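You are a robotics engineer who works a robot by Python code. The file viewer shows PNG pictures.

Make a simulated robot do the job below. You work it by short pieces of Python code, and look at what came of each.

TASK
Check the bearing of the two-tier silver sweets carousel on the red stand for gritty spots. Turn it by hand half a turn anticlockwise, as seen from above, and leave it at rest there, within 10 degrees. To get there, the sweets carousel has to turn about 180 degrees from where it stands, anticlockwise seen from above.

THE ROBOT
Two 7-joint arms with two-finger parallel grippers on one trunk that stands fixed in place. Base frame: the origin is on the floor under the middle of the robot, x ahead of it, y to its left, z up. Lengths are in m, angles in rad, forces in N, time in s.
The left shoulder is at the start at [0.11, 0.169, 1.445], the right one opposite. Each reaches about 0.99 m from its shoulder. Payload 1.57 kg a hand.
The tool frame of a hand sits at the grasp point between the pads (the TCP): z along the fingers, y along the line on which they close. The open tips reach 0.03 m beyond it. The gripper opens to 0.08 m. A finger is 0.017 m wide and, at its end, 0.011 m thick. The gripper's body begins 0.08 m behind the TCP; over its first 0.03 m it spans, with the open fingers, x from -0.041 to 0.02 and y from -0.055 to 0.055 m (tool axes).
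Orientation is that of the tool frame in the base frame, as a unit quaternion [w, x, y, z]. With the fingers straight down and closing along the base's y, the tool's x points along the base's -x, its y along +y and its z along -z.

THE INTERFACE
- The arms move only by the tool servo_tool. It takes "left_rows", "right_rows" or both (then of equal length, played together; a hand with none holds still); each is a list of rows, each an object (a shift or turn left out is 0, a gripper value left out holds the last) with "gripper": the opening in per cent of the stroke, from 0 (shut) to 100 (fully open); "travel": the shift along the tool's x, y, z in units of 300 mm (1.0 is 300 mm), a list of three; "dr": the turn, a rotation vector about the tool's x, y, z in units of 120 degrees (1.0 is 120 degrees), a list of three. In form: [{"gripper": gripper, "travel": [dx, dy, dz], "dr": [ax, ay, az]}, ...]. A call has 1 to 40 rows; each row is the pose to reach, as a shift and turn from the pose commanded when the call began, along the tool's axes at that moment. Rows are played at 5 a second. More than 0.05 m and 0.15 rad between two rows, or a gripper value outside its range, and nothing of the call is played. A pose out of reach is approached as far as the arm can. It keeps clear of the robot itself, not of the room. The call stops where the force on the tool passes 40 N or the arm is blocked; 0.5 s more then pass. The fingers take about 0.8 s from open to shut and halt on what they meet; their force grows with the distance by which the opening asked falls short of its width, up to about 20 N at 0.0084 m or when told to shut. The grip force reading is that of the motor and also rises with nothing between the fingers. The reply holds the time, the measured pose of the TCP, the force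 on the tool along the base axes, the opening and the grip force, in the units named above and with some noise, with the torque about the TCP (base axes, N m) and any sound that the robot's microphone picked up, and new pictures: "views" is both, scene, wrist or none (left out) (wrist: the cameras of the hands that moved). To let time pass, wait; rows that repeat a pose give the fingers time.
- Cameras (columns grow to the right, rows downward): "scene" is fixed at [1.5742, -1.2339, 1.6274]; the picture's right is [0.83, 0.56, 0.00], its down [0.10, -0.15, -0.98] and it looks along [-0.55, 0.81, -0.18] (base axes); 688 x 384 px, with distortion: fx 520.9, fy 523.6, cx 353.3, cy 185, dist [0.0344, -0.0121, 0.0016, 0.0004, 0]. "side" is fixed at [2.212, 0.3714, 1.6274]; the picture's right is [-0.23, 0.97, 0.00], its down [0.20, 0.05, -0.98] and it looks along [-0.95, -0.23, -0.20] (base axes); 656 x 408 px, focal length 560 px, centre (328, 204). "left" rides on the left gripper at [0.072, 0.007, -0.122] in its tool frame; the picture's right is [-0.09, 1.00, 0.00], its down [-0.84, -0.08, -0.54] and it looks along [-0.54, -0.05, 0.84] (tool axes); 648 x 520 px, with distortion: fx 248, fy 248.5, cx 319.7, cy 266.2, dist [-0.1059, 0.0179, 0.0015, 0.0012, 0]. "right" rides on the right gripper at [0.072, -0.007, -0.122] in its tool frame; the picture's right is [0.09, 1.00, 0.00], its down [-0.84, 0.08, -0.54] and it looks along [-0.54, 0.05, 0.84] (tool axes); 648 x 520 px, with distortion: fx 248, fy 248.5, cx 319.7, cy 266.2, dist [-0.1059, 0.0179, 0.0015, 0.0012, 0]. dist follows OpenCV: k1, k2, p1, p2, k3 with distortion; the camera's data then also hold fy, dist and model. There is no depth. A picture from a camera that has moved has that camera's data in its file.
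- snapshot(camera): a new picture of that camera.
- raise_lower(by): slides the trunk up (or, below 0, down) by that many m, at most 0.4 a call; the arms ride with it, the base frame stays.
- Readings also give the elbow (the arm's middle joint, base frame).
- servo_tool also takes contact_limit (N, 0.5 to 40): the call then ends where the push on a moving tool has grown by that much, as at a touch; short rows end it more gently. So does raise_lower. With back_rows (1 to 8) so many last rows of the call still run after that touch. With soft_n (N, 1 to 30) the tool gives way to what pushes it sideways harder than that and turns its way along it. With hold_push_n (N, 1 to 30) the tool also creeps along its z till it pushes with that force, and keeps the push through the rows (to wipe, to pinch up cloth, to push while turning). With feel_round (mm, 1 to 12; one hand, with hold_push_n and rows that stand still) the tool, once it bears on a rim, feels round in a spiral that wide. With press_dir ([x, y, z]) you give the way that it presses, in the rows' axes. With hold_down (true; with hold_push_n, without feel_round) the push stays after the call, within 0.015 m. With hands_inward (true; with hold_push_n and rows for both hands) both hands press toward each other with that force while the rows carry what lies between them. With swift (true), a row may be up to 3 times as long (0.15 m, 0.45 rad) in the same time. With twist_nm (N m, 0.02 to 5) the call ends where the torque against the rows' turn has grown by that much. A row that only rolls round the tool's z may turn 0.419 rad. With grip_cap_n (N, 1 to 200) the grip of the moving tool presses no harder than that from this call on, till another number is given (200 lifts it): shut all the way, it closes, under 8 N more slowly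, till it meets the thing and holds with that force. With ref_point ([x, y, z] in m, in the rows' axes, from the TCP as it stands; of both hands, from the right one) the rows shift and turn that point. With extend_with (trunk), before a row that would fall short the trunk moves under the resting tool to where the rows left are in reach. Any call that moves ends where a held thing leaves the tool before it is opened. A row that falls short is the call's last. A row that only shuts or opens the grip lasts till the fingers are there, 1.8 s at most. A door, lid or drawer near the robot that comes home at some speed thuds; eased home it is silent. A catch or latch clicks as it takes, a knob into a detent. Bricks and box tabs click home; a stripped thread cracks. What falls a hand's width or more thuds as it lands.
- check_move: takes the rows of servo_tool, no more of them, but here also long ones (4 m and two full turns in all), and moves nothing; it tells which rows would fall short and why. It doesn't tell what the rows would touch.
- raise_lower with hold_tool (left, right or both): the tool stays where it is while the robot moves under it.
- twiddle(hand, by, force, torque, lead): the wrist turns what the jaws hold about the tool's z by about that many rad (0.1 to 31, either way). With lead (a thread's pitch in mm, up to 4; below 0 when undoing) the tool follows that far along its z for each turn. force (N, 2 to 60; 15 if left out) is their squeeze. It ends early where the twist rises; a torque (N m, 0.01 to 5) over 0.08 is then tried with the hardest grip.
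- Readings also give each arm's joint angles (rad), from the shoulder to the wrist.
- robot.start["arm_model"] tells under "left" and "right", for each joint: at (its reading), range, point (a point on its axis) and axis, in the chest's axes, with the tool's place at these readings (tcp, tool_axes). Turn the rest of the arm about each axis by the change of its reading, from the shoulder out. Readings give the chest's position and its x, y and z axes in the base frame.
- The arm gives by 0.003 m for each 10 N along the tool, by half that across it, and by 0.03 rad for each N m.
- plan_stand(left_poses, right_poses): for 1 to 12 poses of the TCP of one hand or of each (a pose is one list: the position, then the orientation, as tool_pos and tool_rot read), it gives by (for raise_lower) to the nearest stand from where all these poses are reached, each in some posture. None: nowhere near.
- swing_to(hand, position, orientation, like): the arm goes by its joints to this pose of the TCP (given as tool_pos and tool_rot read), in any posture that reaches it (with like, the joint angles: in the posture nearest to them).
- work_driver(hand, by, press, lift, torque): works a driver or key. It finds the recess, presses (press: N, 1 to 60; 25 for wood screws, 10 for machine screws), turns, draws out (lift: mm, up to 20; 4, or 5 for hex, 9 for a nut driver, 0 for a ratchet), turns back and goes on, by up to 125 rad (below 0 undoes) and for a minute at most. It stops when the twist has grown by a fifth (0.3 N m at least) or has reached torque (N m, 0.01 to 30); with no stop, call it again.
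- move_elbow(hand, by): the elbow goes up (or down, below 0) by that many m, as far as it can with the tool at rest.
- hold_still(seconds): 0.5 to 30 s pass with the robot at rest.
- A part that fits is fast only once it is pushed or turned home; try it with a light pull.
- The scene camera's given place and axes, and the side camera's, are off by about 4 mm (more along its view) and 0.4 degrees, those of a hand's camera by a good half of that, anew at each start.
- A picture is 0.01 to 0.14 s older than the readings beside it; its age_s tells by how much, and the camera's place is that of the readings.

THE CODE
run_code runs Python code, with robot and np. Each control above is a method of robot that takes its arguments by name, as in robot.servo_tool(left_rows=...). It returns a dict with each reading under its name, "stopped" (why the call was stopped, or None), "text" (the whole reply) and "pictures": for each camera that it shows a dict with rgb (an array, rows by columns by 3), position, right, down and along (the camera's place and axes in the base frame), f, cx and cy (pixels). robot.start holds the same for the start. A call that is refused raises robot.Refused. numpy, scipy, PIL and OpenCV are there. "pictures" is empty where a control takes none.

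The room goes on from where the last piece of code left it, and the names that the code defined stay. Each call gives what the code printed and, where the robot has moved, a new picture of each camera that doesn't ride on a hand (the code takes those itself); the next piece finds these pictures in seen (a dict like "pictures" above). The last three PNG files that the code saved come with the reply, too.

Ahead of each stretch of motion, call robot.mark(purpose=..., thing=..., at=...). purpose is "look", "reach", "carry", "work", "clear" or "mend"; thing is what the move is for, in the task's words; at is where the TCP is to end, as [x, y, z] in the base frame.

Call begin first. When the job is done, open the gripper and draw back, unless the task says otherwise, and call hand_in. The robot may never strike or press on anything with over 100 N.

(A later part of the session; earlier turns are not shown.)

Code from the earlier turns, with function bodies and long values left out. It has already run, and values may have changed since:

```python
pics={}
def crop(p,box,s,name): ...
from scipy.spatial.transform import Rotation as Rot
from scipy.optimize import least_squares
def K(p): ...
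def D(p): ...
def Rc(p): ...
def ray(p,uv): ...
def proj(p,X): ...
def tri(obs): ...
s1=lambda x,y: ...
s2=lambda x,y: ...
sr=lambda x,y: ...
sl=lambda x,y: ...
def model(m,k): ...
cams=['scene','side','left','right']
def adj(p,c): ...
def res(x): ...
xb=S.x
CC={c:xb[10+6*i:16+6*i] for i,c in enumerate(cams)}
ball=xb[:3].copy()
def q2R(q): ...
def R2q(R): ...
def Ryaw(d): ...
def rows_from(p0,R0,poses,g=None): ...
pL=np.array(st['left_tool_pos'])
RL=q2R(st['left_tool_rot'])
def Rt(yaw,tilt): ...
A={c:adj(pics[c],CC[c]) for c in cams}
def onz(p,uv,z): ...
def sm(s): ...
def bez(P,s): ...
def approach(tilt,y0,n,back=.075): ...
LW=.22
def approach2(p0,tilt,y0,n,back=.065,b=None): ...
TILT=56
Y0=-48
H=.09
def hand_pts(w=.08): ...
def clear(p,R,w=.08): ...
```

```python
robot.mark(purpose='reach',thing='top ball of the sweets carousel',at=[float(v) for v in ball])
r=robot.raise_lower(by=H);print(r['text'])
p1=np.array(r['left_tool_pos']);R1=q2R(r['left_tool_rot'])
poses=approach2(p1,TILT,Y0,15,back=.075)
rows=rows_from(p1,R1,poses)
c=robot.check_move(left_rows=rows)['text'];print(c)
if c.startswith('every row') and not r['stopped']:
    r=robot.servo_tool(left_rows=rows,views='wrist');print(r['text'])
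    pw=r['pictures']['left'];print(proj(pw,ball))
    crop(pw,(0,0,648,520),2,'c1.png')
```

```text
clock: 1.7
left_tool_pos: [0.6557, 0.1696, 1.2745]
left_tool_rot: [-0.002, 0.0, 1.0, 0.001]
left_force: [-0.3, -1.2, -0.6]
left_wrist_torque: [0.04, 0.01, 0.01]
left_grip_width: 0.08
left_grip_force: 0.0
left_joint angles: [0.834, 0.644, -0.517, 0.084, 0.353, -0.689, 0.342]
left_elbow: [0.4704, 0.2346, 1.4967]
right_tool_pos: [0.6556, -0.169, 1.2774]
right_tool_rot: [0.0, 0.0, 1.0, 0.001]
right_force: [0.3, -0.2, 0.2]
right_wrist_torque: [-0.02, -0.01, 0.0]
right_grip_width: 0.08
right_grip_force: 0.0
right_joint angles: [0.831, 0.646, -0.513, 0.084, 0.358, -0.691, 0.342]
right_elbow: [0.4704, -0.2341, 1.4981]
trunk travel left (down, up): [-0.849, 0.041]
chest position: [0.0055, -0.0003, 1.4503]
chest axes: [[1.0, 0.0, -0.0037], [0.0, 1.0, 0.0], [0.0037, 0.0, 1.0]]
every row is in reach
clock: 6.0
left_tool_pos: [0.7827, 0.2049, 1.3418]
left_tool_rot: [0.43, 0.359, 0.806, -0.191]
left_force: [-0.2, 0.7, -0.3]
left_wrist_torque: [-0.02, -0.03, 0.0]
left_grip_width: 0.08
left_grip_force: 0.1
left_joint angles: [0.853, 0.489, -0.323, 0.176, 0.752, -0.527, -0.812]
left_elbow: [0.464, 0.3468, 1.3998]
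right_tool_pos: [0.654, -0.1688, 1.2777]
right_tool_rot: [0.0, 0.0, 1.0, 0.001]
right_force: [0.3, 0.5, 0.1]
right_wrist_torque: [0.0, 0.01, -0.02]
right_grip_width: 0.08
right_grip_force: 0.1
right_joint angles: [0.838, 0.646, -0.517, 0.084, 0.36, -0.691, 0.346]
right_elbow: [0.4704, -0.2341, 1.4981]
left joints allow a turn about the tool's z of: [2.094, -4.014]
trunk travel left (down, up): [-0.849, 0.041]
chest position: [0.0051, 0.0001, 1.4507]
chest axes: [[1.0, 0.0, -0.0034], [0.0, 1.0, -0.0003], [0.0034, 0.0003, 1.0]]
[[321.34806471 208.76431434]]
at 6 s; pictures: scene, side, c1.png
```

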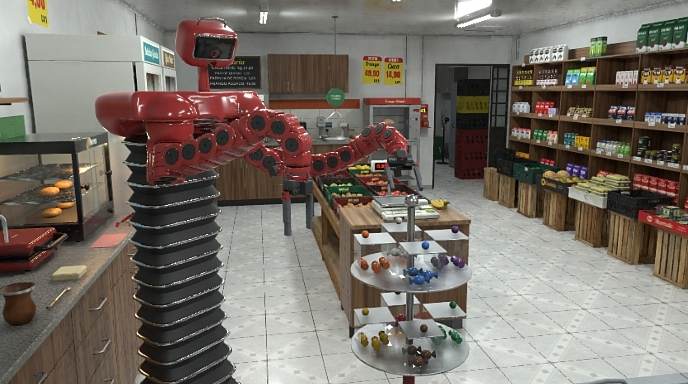

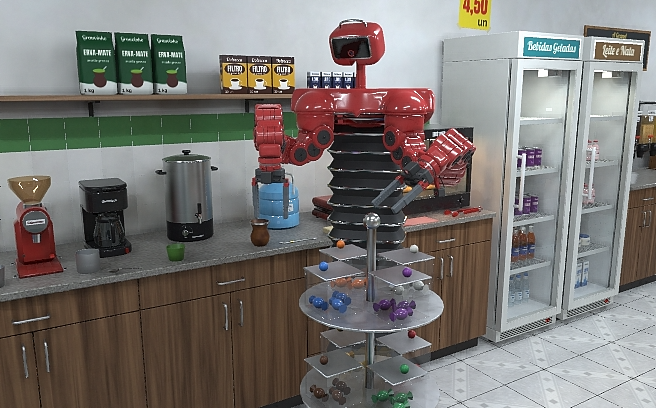

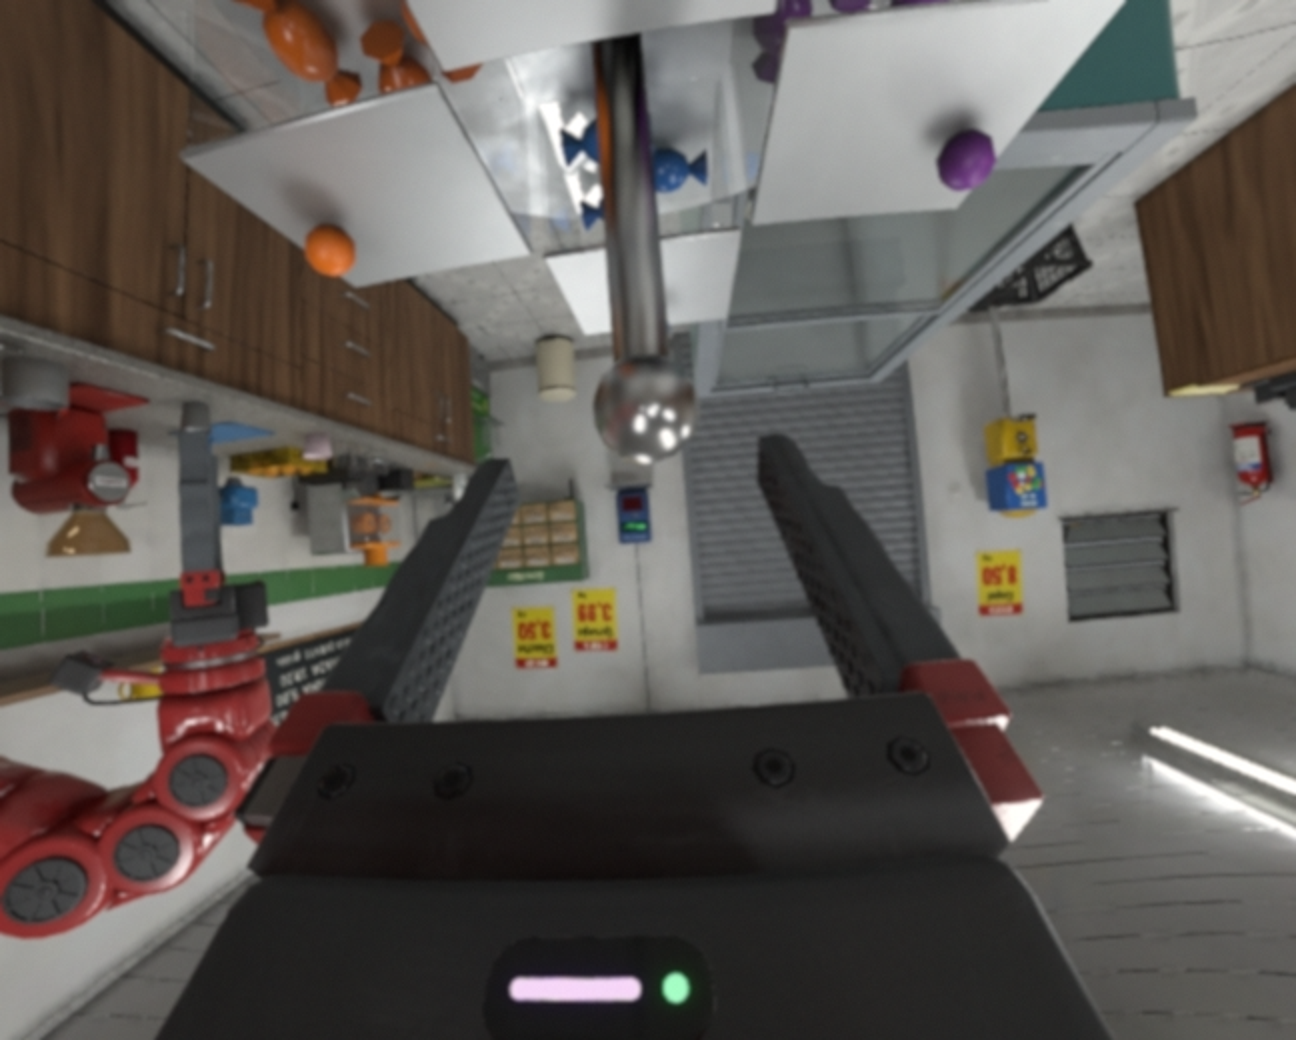

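```python
cmd=poses[-1];print(cmd[0],R2q(cmd[1]))
snaps=[robot.snapshot(camera='left')['pictures']['left'] for i in range(4)]
for s in snaps+[pw]: print(s['position'],s['along'])
pw=dict(snaps[-1])
for k in('position','right','down','along'): pw[k]=np.mean([s[k] for s in snaps],0)
pw['rgb']=np.mean([s['rgb'] for s in snaps],0).astype(np.uint8)
crop(pw,(282,165,362,245),10,'c1.png')
crop(pw,(140,0,520,150),4,'c2.png')
ps=robot.snapshot(camera='side')['pictures']['side'];crop(ps,(340,120,490,270),6,'c3.png')
```

```text
[0.78469765 0.20627611 1.33804013] [np.float64(0.42888361367542366), np.float64(0.35912713993129836), np.float64(0.8066127627927413), np.float64(-0.190951287467083)]
[0.6937 0.3148 1.3475] [ 0.6315 -0.7752 -0.0196]
[0.6937 0.3148 1.3475] [ 0.6315 -0.7752 -0.0196]
[0.6937 0.3148 1.3475] [ 0.6315 -0.7752 -0.0196]
[0.6937 0.3148 1.3475] [ 0.6315 -0.7752 -0.0196]
[0.6937 0.3148 1.3475] [ 0.6315 -0.7752 -0.0196]
at 6 s; pictures: c1.png, c2.png, c3.png
```

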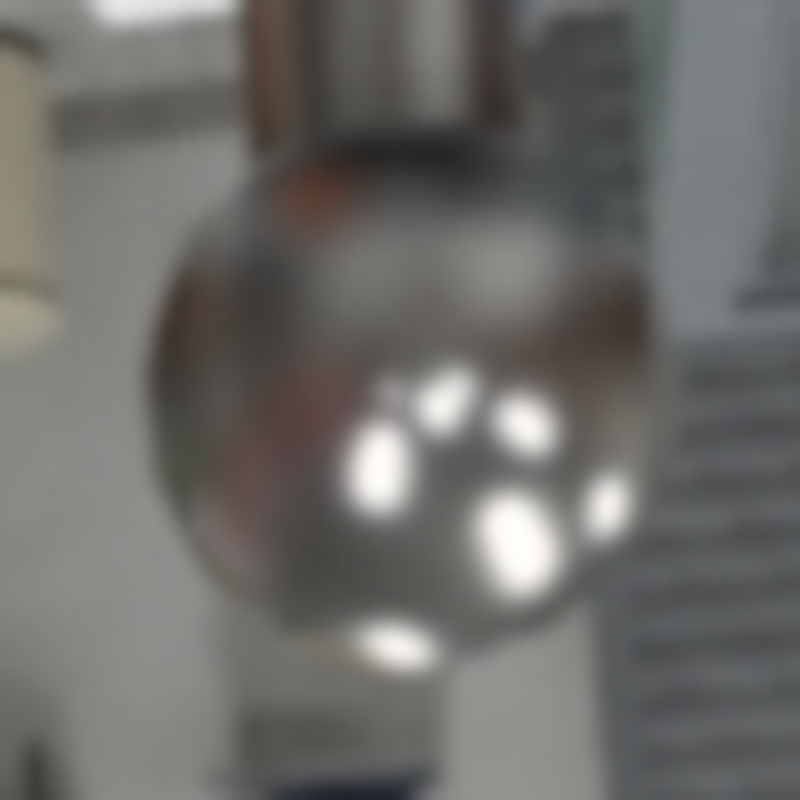

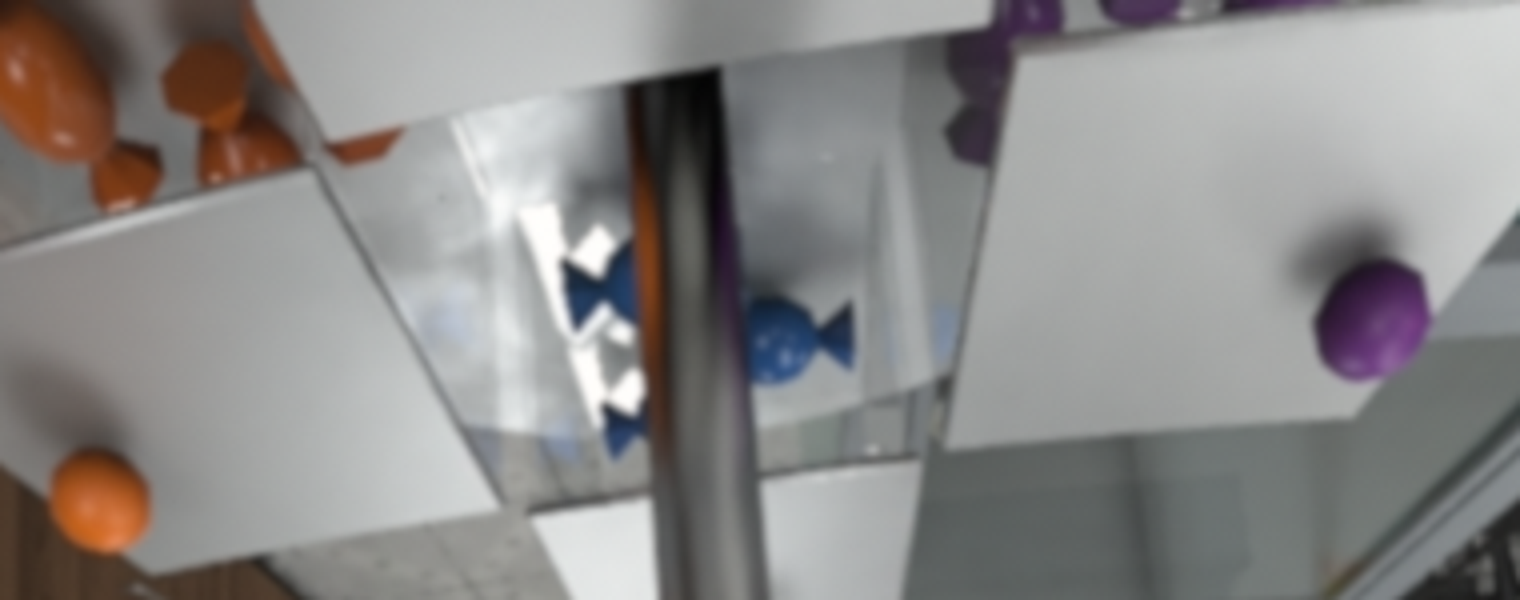

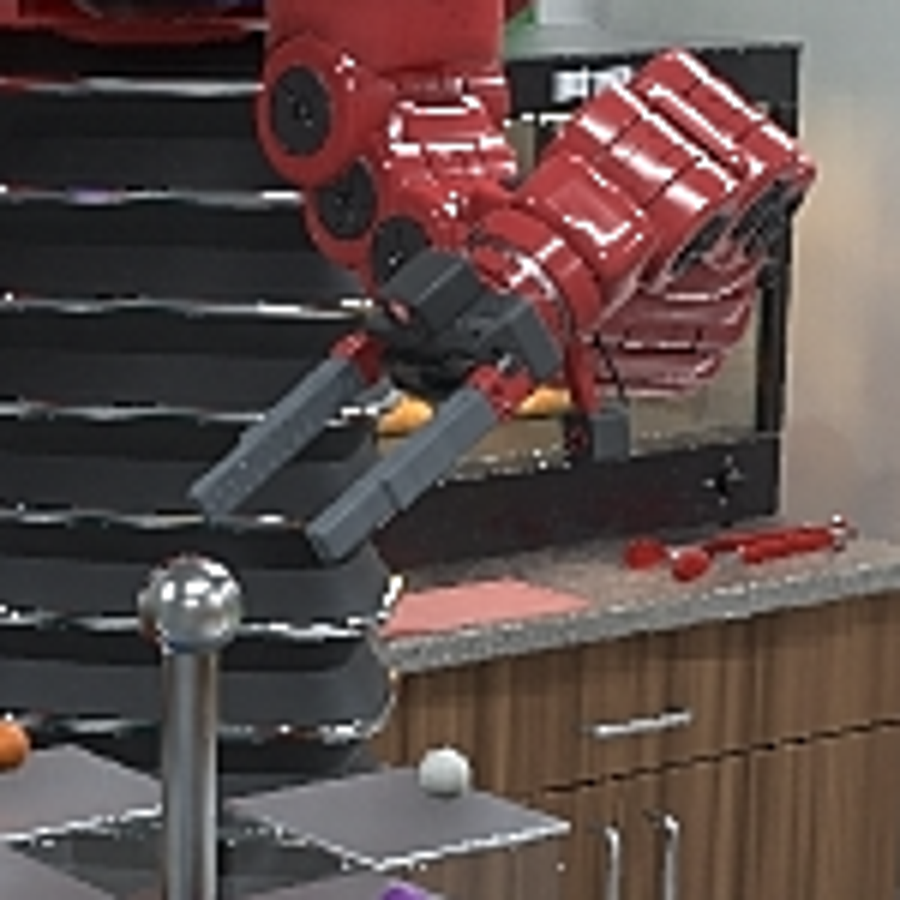

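```python
obs2=[('ball',(282+407.5/10-.5,165+394.5/10-.5),.5),('orange',(140+100.5/4-.5,501.5/4-.5),.5),('purple',(140+1372.5/4-.5,320.5/4-.5),.5)]
def res2(x):
    C=adj(pw,x[22:28]);o=list(res(x))
    for k,uv,s in obs2:o+=list((proj(C,model(x[:10],k))[0]-uv)/s)
    return np.array(o)
S=least_squares(res2,xb,x_scale=0.01);xb=S.x
print(xb[:10].round(4),np.degrees(xb[4]));print(np.sqrt(np.diag(np.linalg.inv(S.jac.T@S.jac)))[:10].round(4));print(S.fun.round(1)[-30:])
CC={c:xb[10+6*i:16+6*i] for i,c in enumerate(cams)};print(CC)
ball=xb[:3].copy()
pm=np.array(r['left_tool_pos']);Rm=q2R(r['left_tool_rot'])
print('ball in tool',Rm.inv().apply(ball-pm))
Cw=adj(pw,CC['left'])
a=ray(Cw,(282+14.8-.5,204))[1];b=ray(Cw,(282+66.6-.5,204))[1];print('dia',2*np.linalg.norm(ball-Cw['position'])*np.sin(np.arccos(a@b)/2))
tips=Rm.apply([[0,-.045,.03],[0,.045,.03]])+pm
print((proj(adj(ps,CC['side']),tips)-[340,120]+.5)*6, proj(Cw,tips)*2)
poses=[(ball,Rt(Y0+d,TILT)) for d in list(range(0,93,12))+[94]]
print(robot.check_move(left_rows=rows_from(pm,Rm,poses+poses[::-1]+poses))['text'])
```

```text
[ 0.8268  0.1604  1.2937  0.1448 -2.3555  1.1969  0.9466  1.0764  0.8262
  0.1884] -134.95844176128395
[0.001  0.0015 0.0011 0.0005 0.0025 0.0012 0.0016 0.0014 0.0025 0.0009]
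[-0.4  1.  -0.4 -0.3 -0.5  0.1  0.4 -0.2 -0.3  0.2  0.2  0.   0.2  0.4
  0.  -0.1  0.4  0.8  0.2 -0.4 -0.   0.5 -0.4  0.6  0.2  0.5  0.1 -0.2
 -0.2 -0.1]
{'scene': array([-0.00224403,  0.00534183, -0.0018447 , -0.00101022, -0.00150732,
        0.00037976]), 'side': array([ 2.07011987e-03, -1.14349343e-03, -1.60516493e-03,  6.13838395e-04,
        6.63576835e-04,  4.22188849e-06]), 'left': array([ 6.94419429e-04,  1.14732836e-03,  6.80115294e-05, -1.68391158e-04,
        6.09562511e-04,  2.80264135e-03]), 'right': array([ 6.99547412e-04, -1.27693218e-03, -4.23075159e-05,  8.07602082e-04,
       -5.94709539e-04,  1.96317390e-03])}
ball in tool [0.00505678 0.00293111 0.07876705]
dia 0.042309156651039515
[[203.27611518 503.70331068]
 [321.58551564 541.48567194]] [[506.12748489 484.02884524]
 [774.66679601 461.27633529]]
every row is in reach
at 6 s; pictures: scene, side
```

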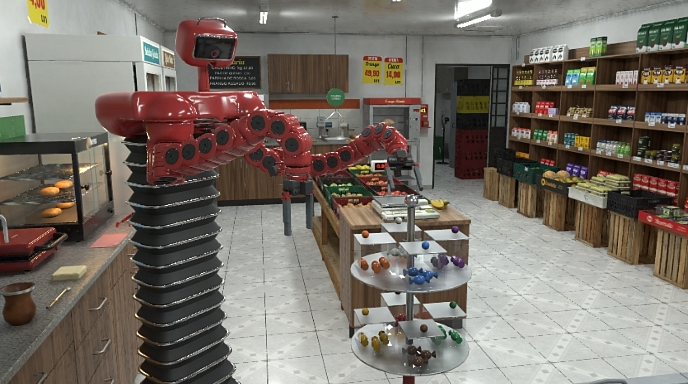

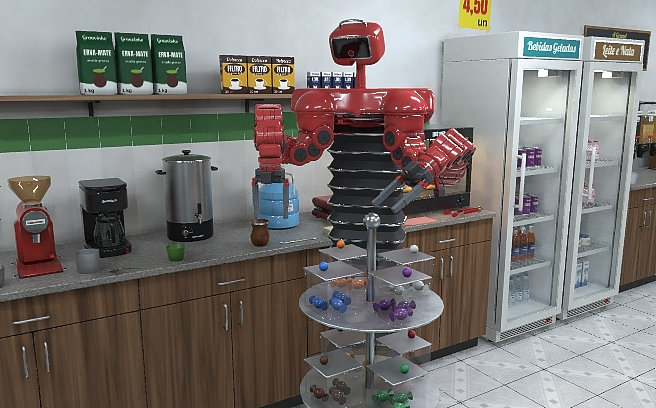

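```python
Rg=Rt(Y0,TILT);n=7
dR=(Rm.inv()*Rg).as_rotvec()
poses=[(pm+(ball-pm)*sm(i/n),Rm*Rot.from_rotvec(dR*sm(i/n))) for i in range(1,n+1)]
g=[100,100,100,95,88,80,72]
poses.append(poses[-1]);g.append(0)
robot.mark(purpose='reach',thing='top ball of the sweets carousel',at=[float(v) for v in ball])
r=robot.servo_tool(left_rows=rows_from(pm,Rm,poses,g),views='wrist')
def show(r): print('\n'.join(l for l in r['text'].split('\n') if not l.startswith(('right_','chest axes'))),'\nstopped:',r['stopped'])
show(r)
pg=r['pictures']['left'];print(proj(adj(pg,CC['left']),[ball,model(xb,'orange'),model(xb,'purple')])*2)
crop(pg,(0,0,648,520),2,'c1.png')
ps=robot.snapshot(camera='side')['pictures']['side'];crop(ps,(290,130,490,340),5,'c2.png')
```

```text
clock: 8.7
left_tool_pos: [0.8269, 0.163, 1.2919]
left_tool_rot: [0.431, 0.356, 0.807, -0.192]
left_force: [1.1, 2.3, 1.2]
left_wrist_torque: [0.02, 0.01, -0.03]
left_grip_width: 0.0436
left_grip_force: 19.9
left_joint angles: [0.712, 0.518, -0.286, 0.084, 0.791, -0.435, -0.953]
left_elbow: [0.4927, 0.315, 1.3975]
left joints allow a turn about the tool's z of: [2.094, -4.189]
trunk travel left (down, up): [-0.849, 0.041]
chest position: [0.0047, -0.0001, 1.4503] 
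stopped: None
[[ 634.28216478  524.66144177]
 [ 209.10565494  284.36931578]
 [1097.14265853  162.68196434]]
at 9 s; pictures: scene, side, c1.png, c2.png
```

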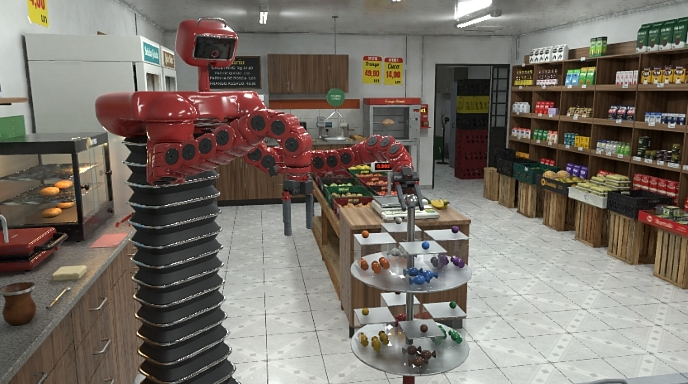

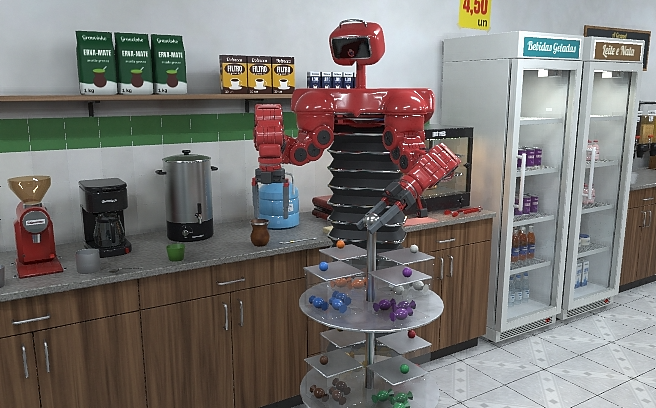

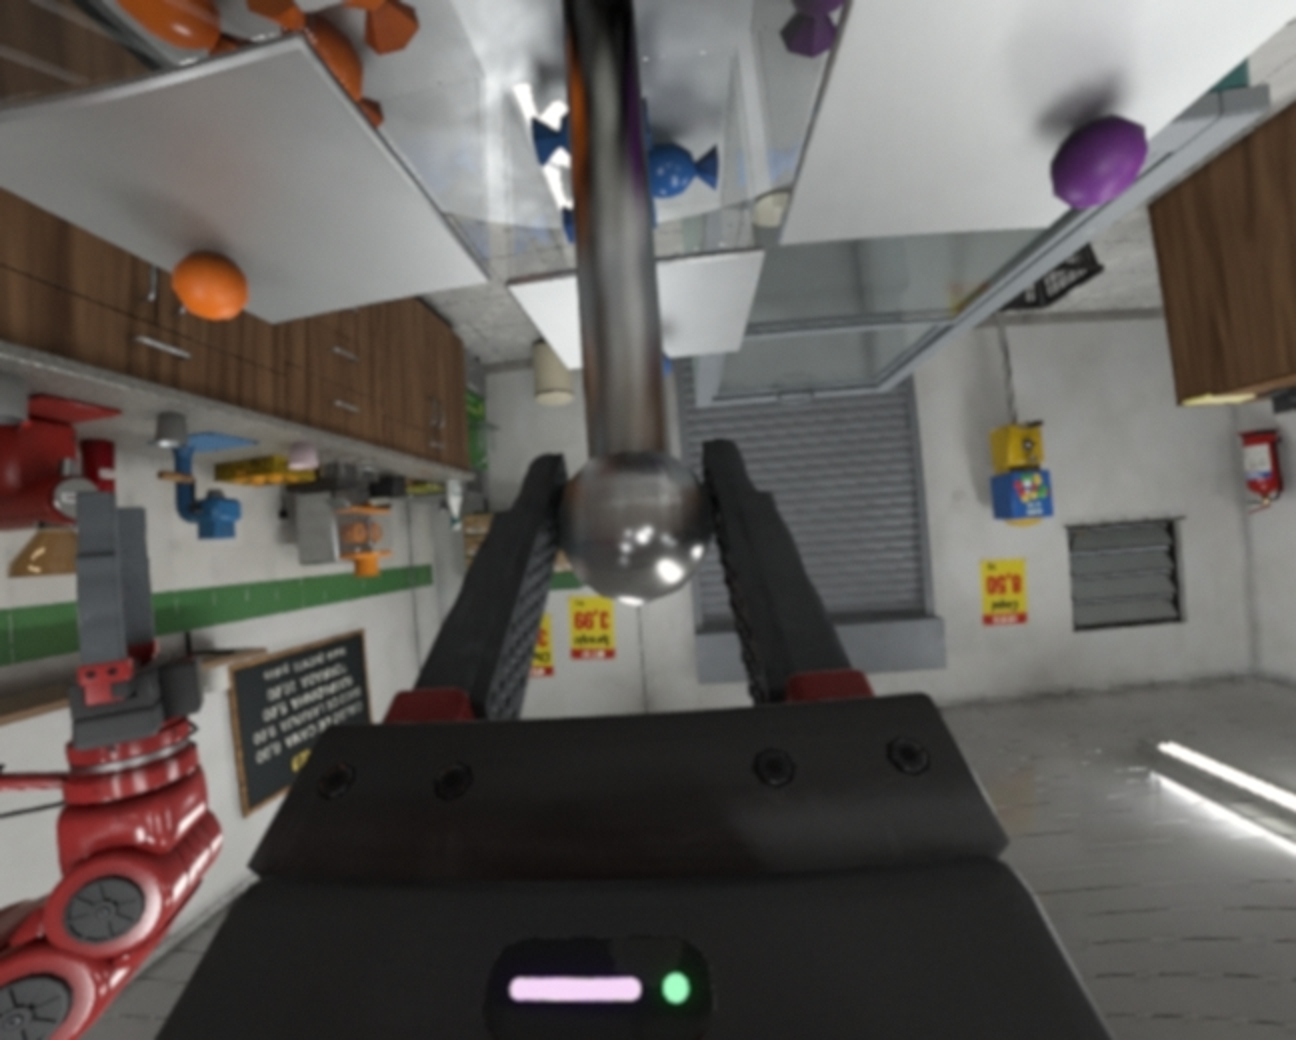

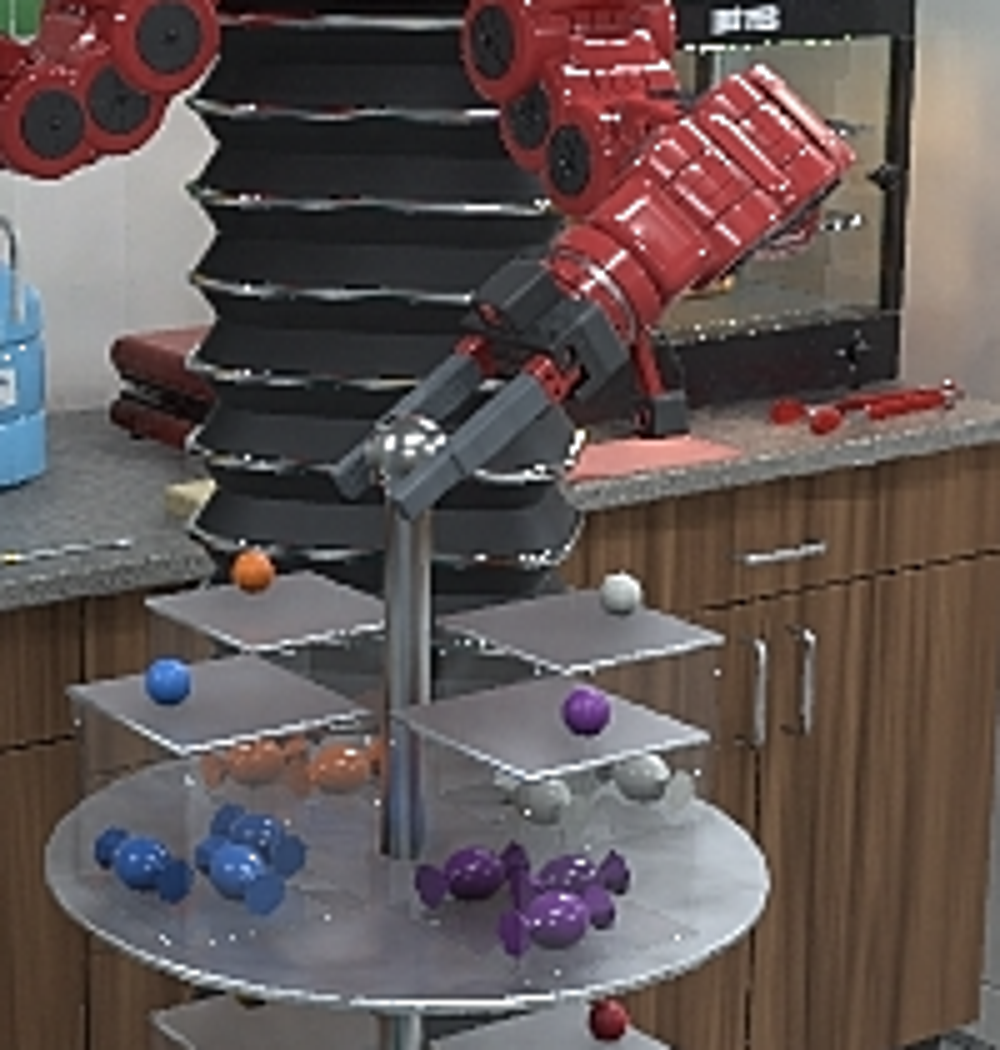

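```python
def trap(n,ramp=.28):
    t=(np.arange(n*20)+.5)/(n*20);v=np.minimum(sm(t/ramp),sm((1-t)/ramp));s=np.cumsum(v)/v.sum();return s[19::20]
def orbit(p,R,c,deg,n):
    out=[]
    for s in trap(n):
        Z=Rot.from_euler('z',deg*s,degrees=True);out.append((c+Z.apply(p-c),Z*R))
    return out
def yaw(R): y=R.apply([0,1,0]);return np.degrees(np.arctan2(-y[0],y[1]))
pm=np.array(r['left_tool_pos']);Rm=q2R(r['left_tool_rot']);print(yaw(Rm))
cen=pm+[.001,-.0007,0]
rows=rows_from(pm,Rm,orbit(pm,Rm,cen,92,24))
c=robot.check_move(left_rows=rows)['text'];print(c)
if c.startswith('every row'):
    robot.mark(purpose='work',thing='sweets carousel',at=[float(v) for v in cen])
    r=robot.servo_tool(left_rows=rows,twist_nm=.5,views='wrist');show(r);print(yaw(q2R(r['left_tool_rot'])))
    crop(r['pictures']['left'],(0,0,648,520),2,'c1.png')
    ps=robot.snapshot(camera='side')['pictures']['side'];crop(ps,(280,200,460,408),5,'c2.png')
```

```text
-47.70077356489978
every row is in reach
clock: 13.9
left_tool_pos: [0.8262, 0.1611, 1.2955]
left_tool_rot: [0.44, -0.33, 0.816, 0.179]
left_force: [0.7, 6.0, 6.0]
left_wrist_torque: [0.08, 0.08, 0.02]
left_grip_width: 0.0424
left_grip_force: 17.1
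left_joint angles: [0.016, 0.461, -0.248, 0.171, -0.997, -0.524, 0.939]
left_elbow: [0.4964, 0.0571, 1.3616]
left joints allow a turn about the tool's z of: [4.363, -2.094]
trunk travel left (down, up): [-0.849, 0.041]
chest position: [0.0036, 0.0005, 1.4508] 
stopped: None
44.09138442077019
at 14 s; pictures: scene, side, c1.png, c2.png
```

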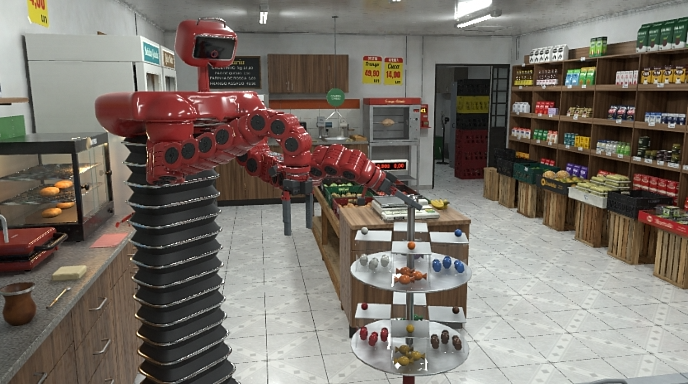

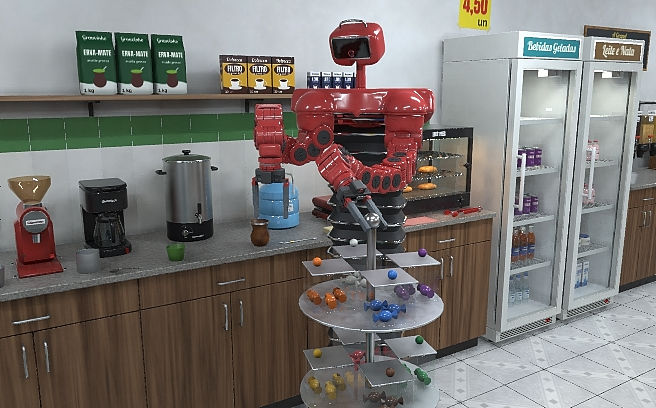

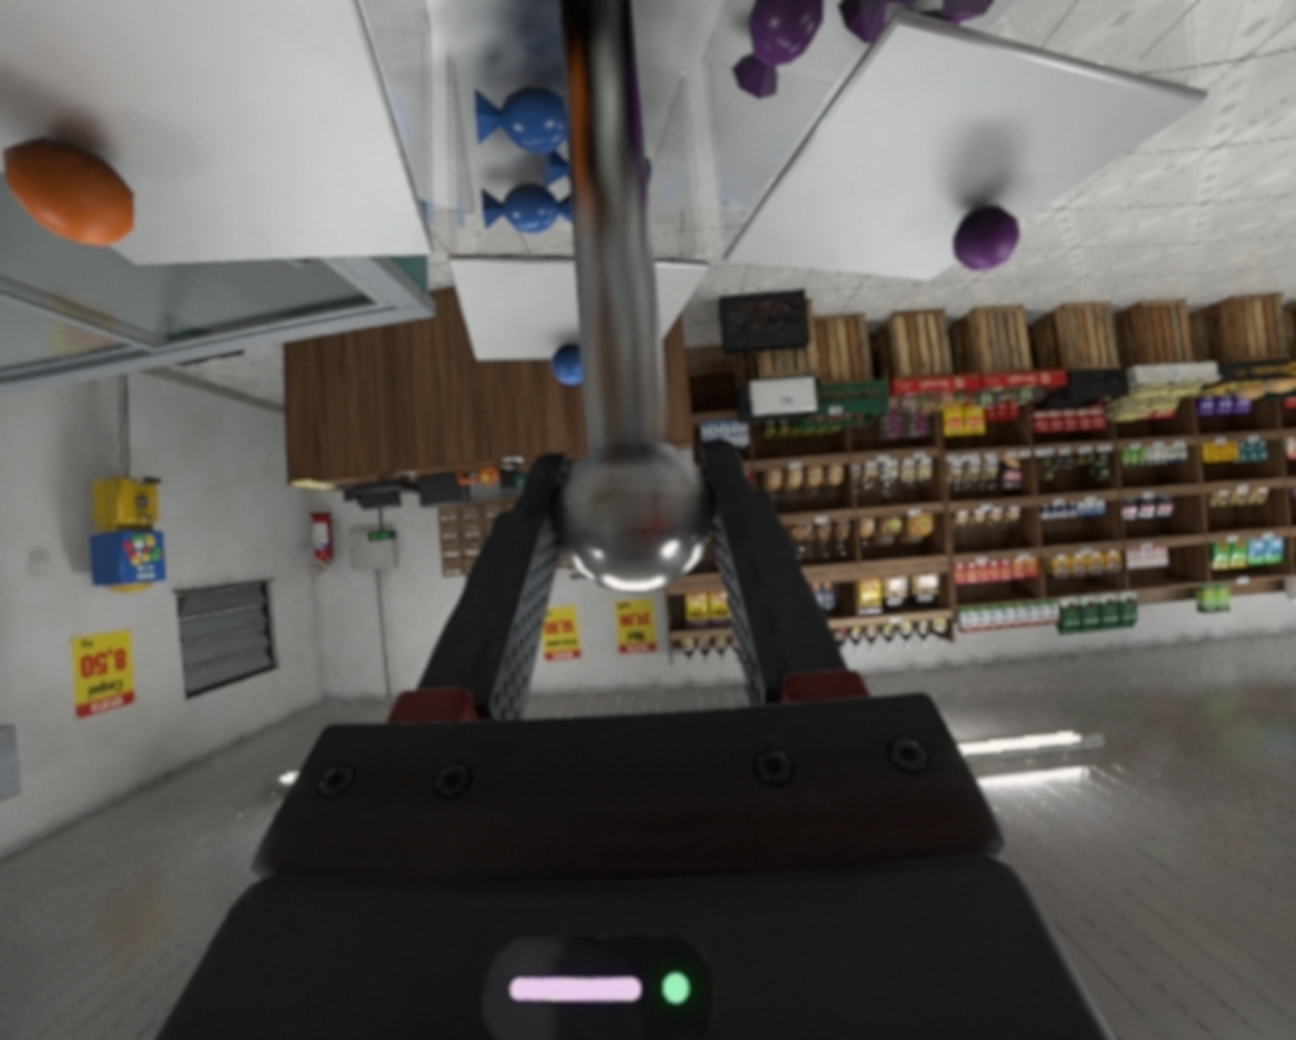

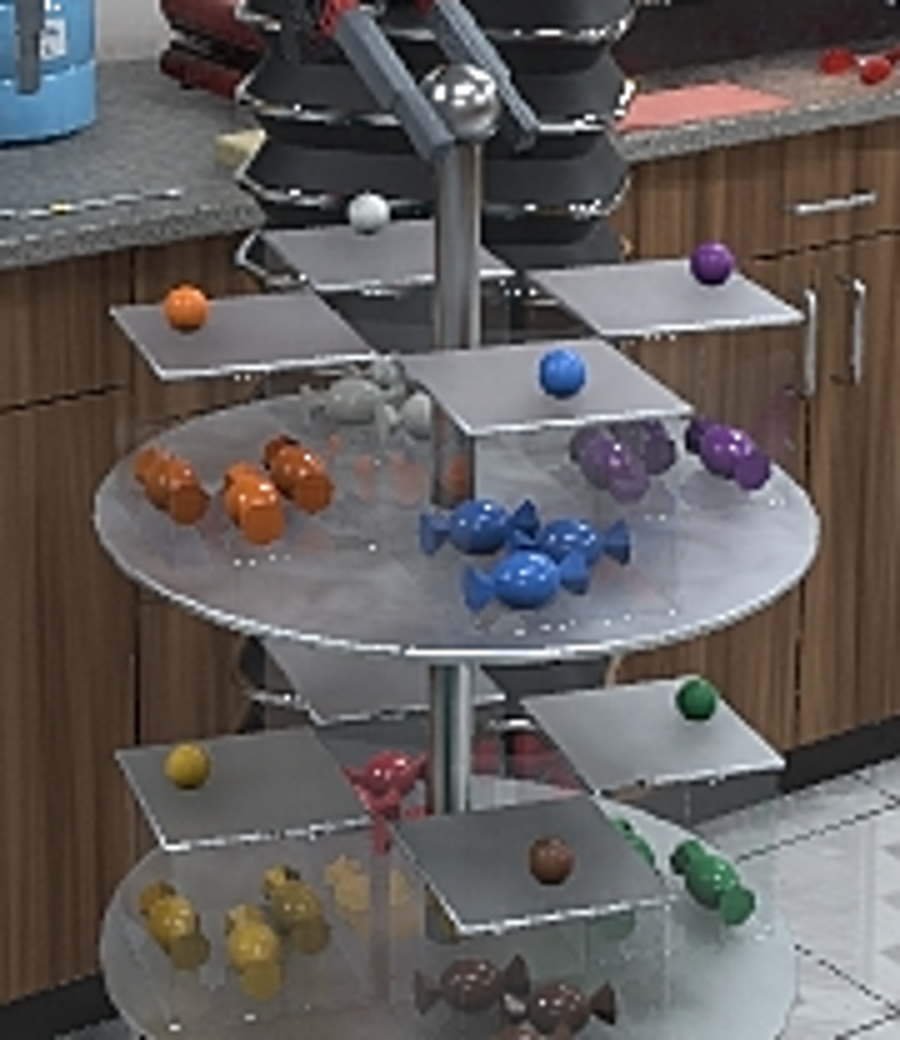

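```python
def angle(obsl,a0):
    def f(a):
        m=xb[:10].copy();m[4]+=np.radians(a[0])
        return np.concatenate([proj(p,model(m,k))[0]-uv for p,k,uv in obsl])
    s=least_squares(f,[a0]);return s.x[0].round(1),np.abs(s.fun).max().round(1)
Cs=adj(pics['side'],CC['side']);Cc=adj(pics['scene'],CC['scene'])
print(angle([(Cs,k,s2(*q)) for k,q in dict(orange=(185,307),blue=(562,373),purple=(711,263),white=(369,213),yellow=(187,765),brown=(550,860),green=(696,698)).items()],80))
print(angle([(adj(r['pictures']['left'],CC['left']),k,np.array(q)/2) for k,q in dict(orange=(70,192),purple=(986,237)).items()],80))
pm=np.array(r['left_tool_pos']);Rm=q2R(r['left_tool_rot'])
for tilt in (56,62,68,74):
    o=[]
    for ya in (-52,-54,-56,-58,-60,-62):
        poses=[(cen,Rt(44+(ya-44)*s,56+(tilt-56)*s)) for s in np.linspace(.1,1,12)]
        o.append((ya,robot.check_move(left_rows=rows_from(pm,Rm,poses))['text'].startswith('every')))
    for yb in (48,50,52,54,56,58,60):
        poses=[(cen,Rt(44+(-52-44)*s,56+(tilt-56)*s)) for s in np.linspace(.1,1,12)]+[(cen,Rt(y,tilt)) for y in np.linspace(-45,yb,16)]
        o.append((yb,robot.check_move(left_rows=rows_from(pm,Rm,poses))['text'].startswith('every')))
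    print(tilt,o)
q=robot.snapshot(camera='left');print(q['text']);crop(q['pictures']['left'],(0,0,648,520),2,'c1.png')
```

```text
(np.float64(73.9), np.float64(0.3))
(np.float64(74.2), np.float64(5.0))
56 [(-52, True), (-54, True), (-56, True), (-58, True), (-60, False), (-62, False), (48, True), (50, True), (52, True), (54, True), (56, True), (58, False), (60, False)]
62 [(-52, True), (-54, True), (-56, True), (-58, True), (-60, False), (-62, False), (48, True), (50, True), (52, True), (54, True), (56, True), (58, True), (60, False)]
68 [(-52, True), (-54, True), (-56, True), (-58, True), (-60, True), (-62, False), (48, True), (50, True), (52, True), (54, True), (56, True), (58, True), (60, False)]
74 [(-52, True), (-54, True), (-56, True), (-58, True), (-60, True), (-62, False), (48, True), (50, True), (52, True), (54, True), (56, True), (58, True), (60, False)]
taken
at 14 s; pictures: scene, side, c1.png
```

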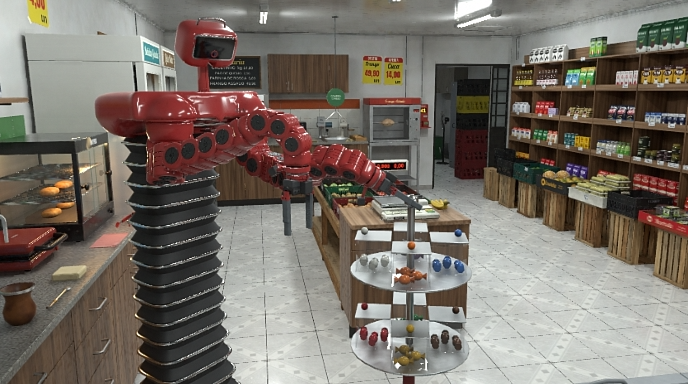

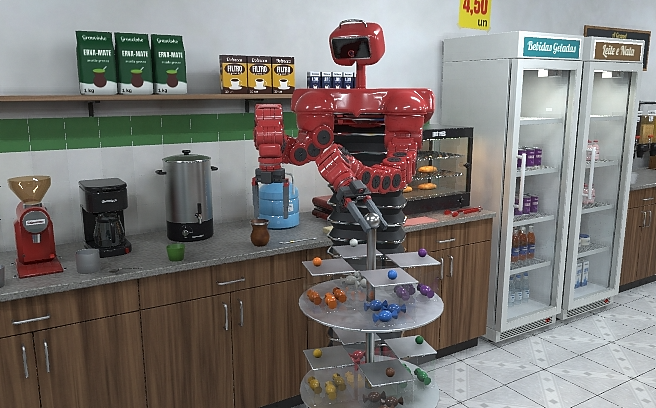

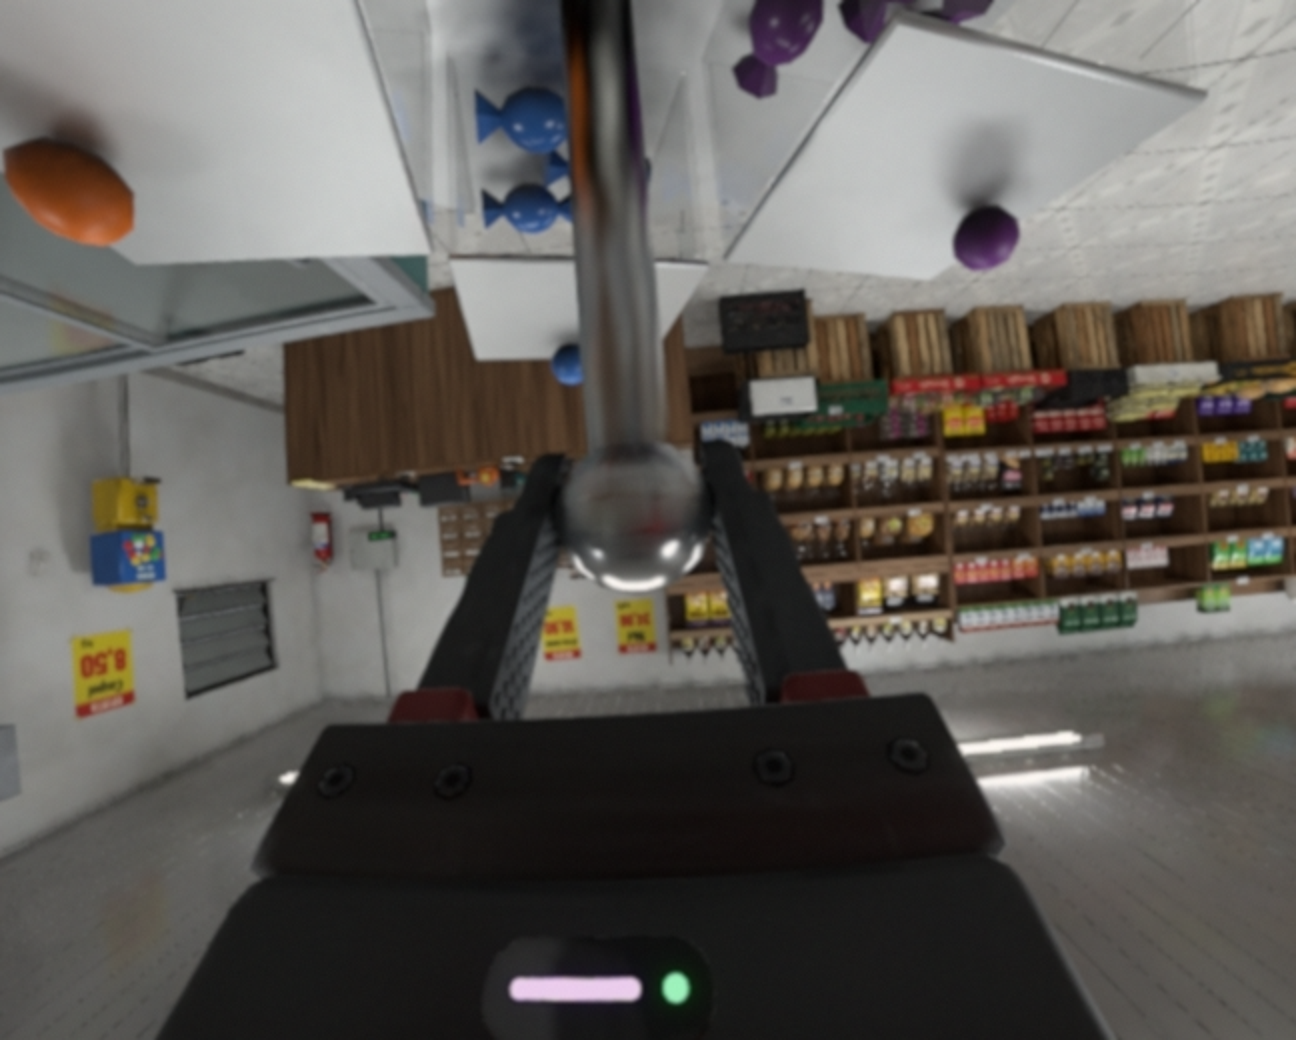

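```python
n=7
poses=[(p+np.array([0,.0008,.0015])*s,R) for (p,R),s in zip(orbit(pm,Rm,pm,11,n),trap(n))]
rows=rows_from(pm,Rm,poses)
c=robot.check_move(left_rows=rows)['text'];print(c)
def look():
    global ps,pc
    ps=robot.snapshot(camera='side')['pictures']['side'];crop(ps,(280,200,460,408),5,'c2.png')
if c.startswith('every row'):
    robot.mark(purpose='work',thing='sweets carousel',at=[float(v) for v in pm])
    r=robot.servo_tool(left_rows=rows,twist_nm=.5,views='wrist');show(r);print(yaw(q2R(r['left_tool_rot'])))
    crop(r['pictures']['left'],(0,0,648,520),2,'c1.png');look()
```

```text
every row is in reach
clock: 16.1
left_tool_pos: [0.8277, 0.1618, 1.294]
left_tool_rot: [0.419, -0.408, 0.781, 0.219]
left_force: [-1.0, 5.5, 4.4]
left_wrist_torque: [-0.05, 0.02, 0.06]
left_grip_width: 0.0424
left_grip_force: 17.5
left_joint angles: [-0.286, 0.588, -0.04, -0.03, -0.948, -0.471, 1.372]
left_elbow: [0.514, 0.029, 1.4412]
left joints allow a turn about the tool's z of: [0.0, 0.0]
trunk travel left (down, up): [-0.849, 0.041]
chest position: [0.0055, -0.0009, 1.4541] 
stopped: None
55.17112823127775
at 16 s; pictures: scene, side, c1.png, c2.png
```

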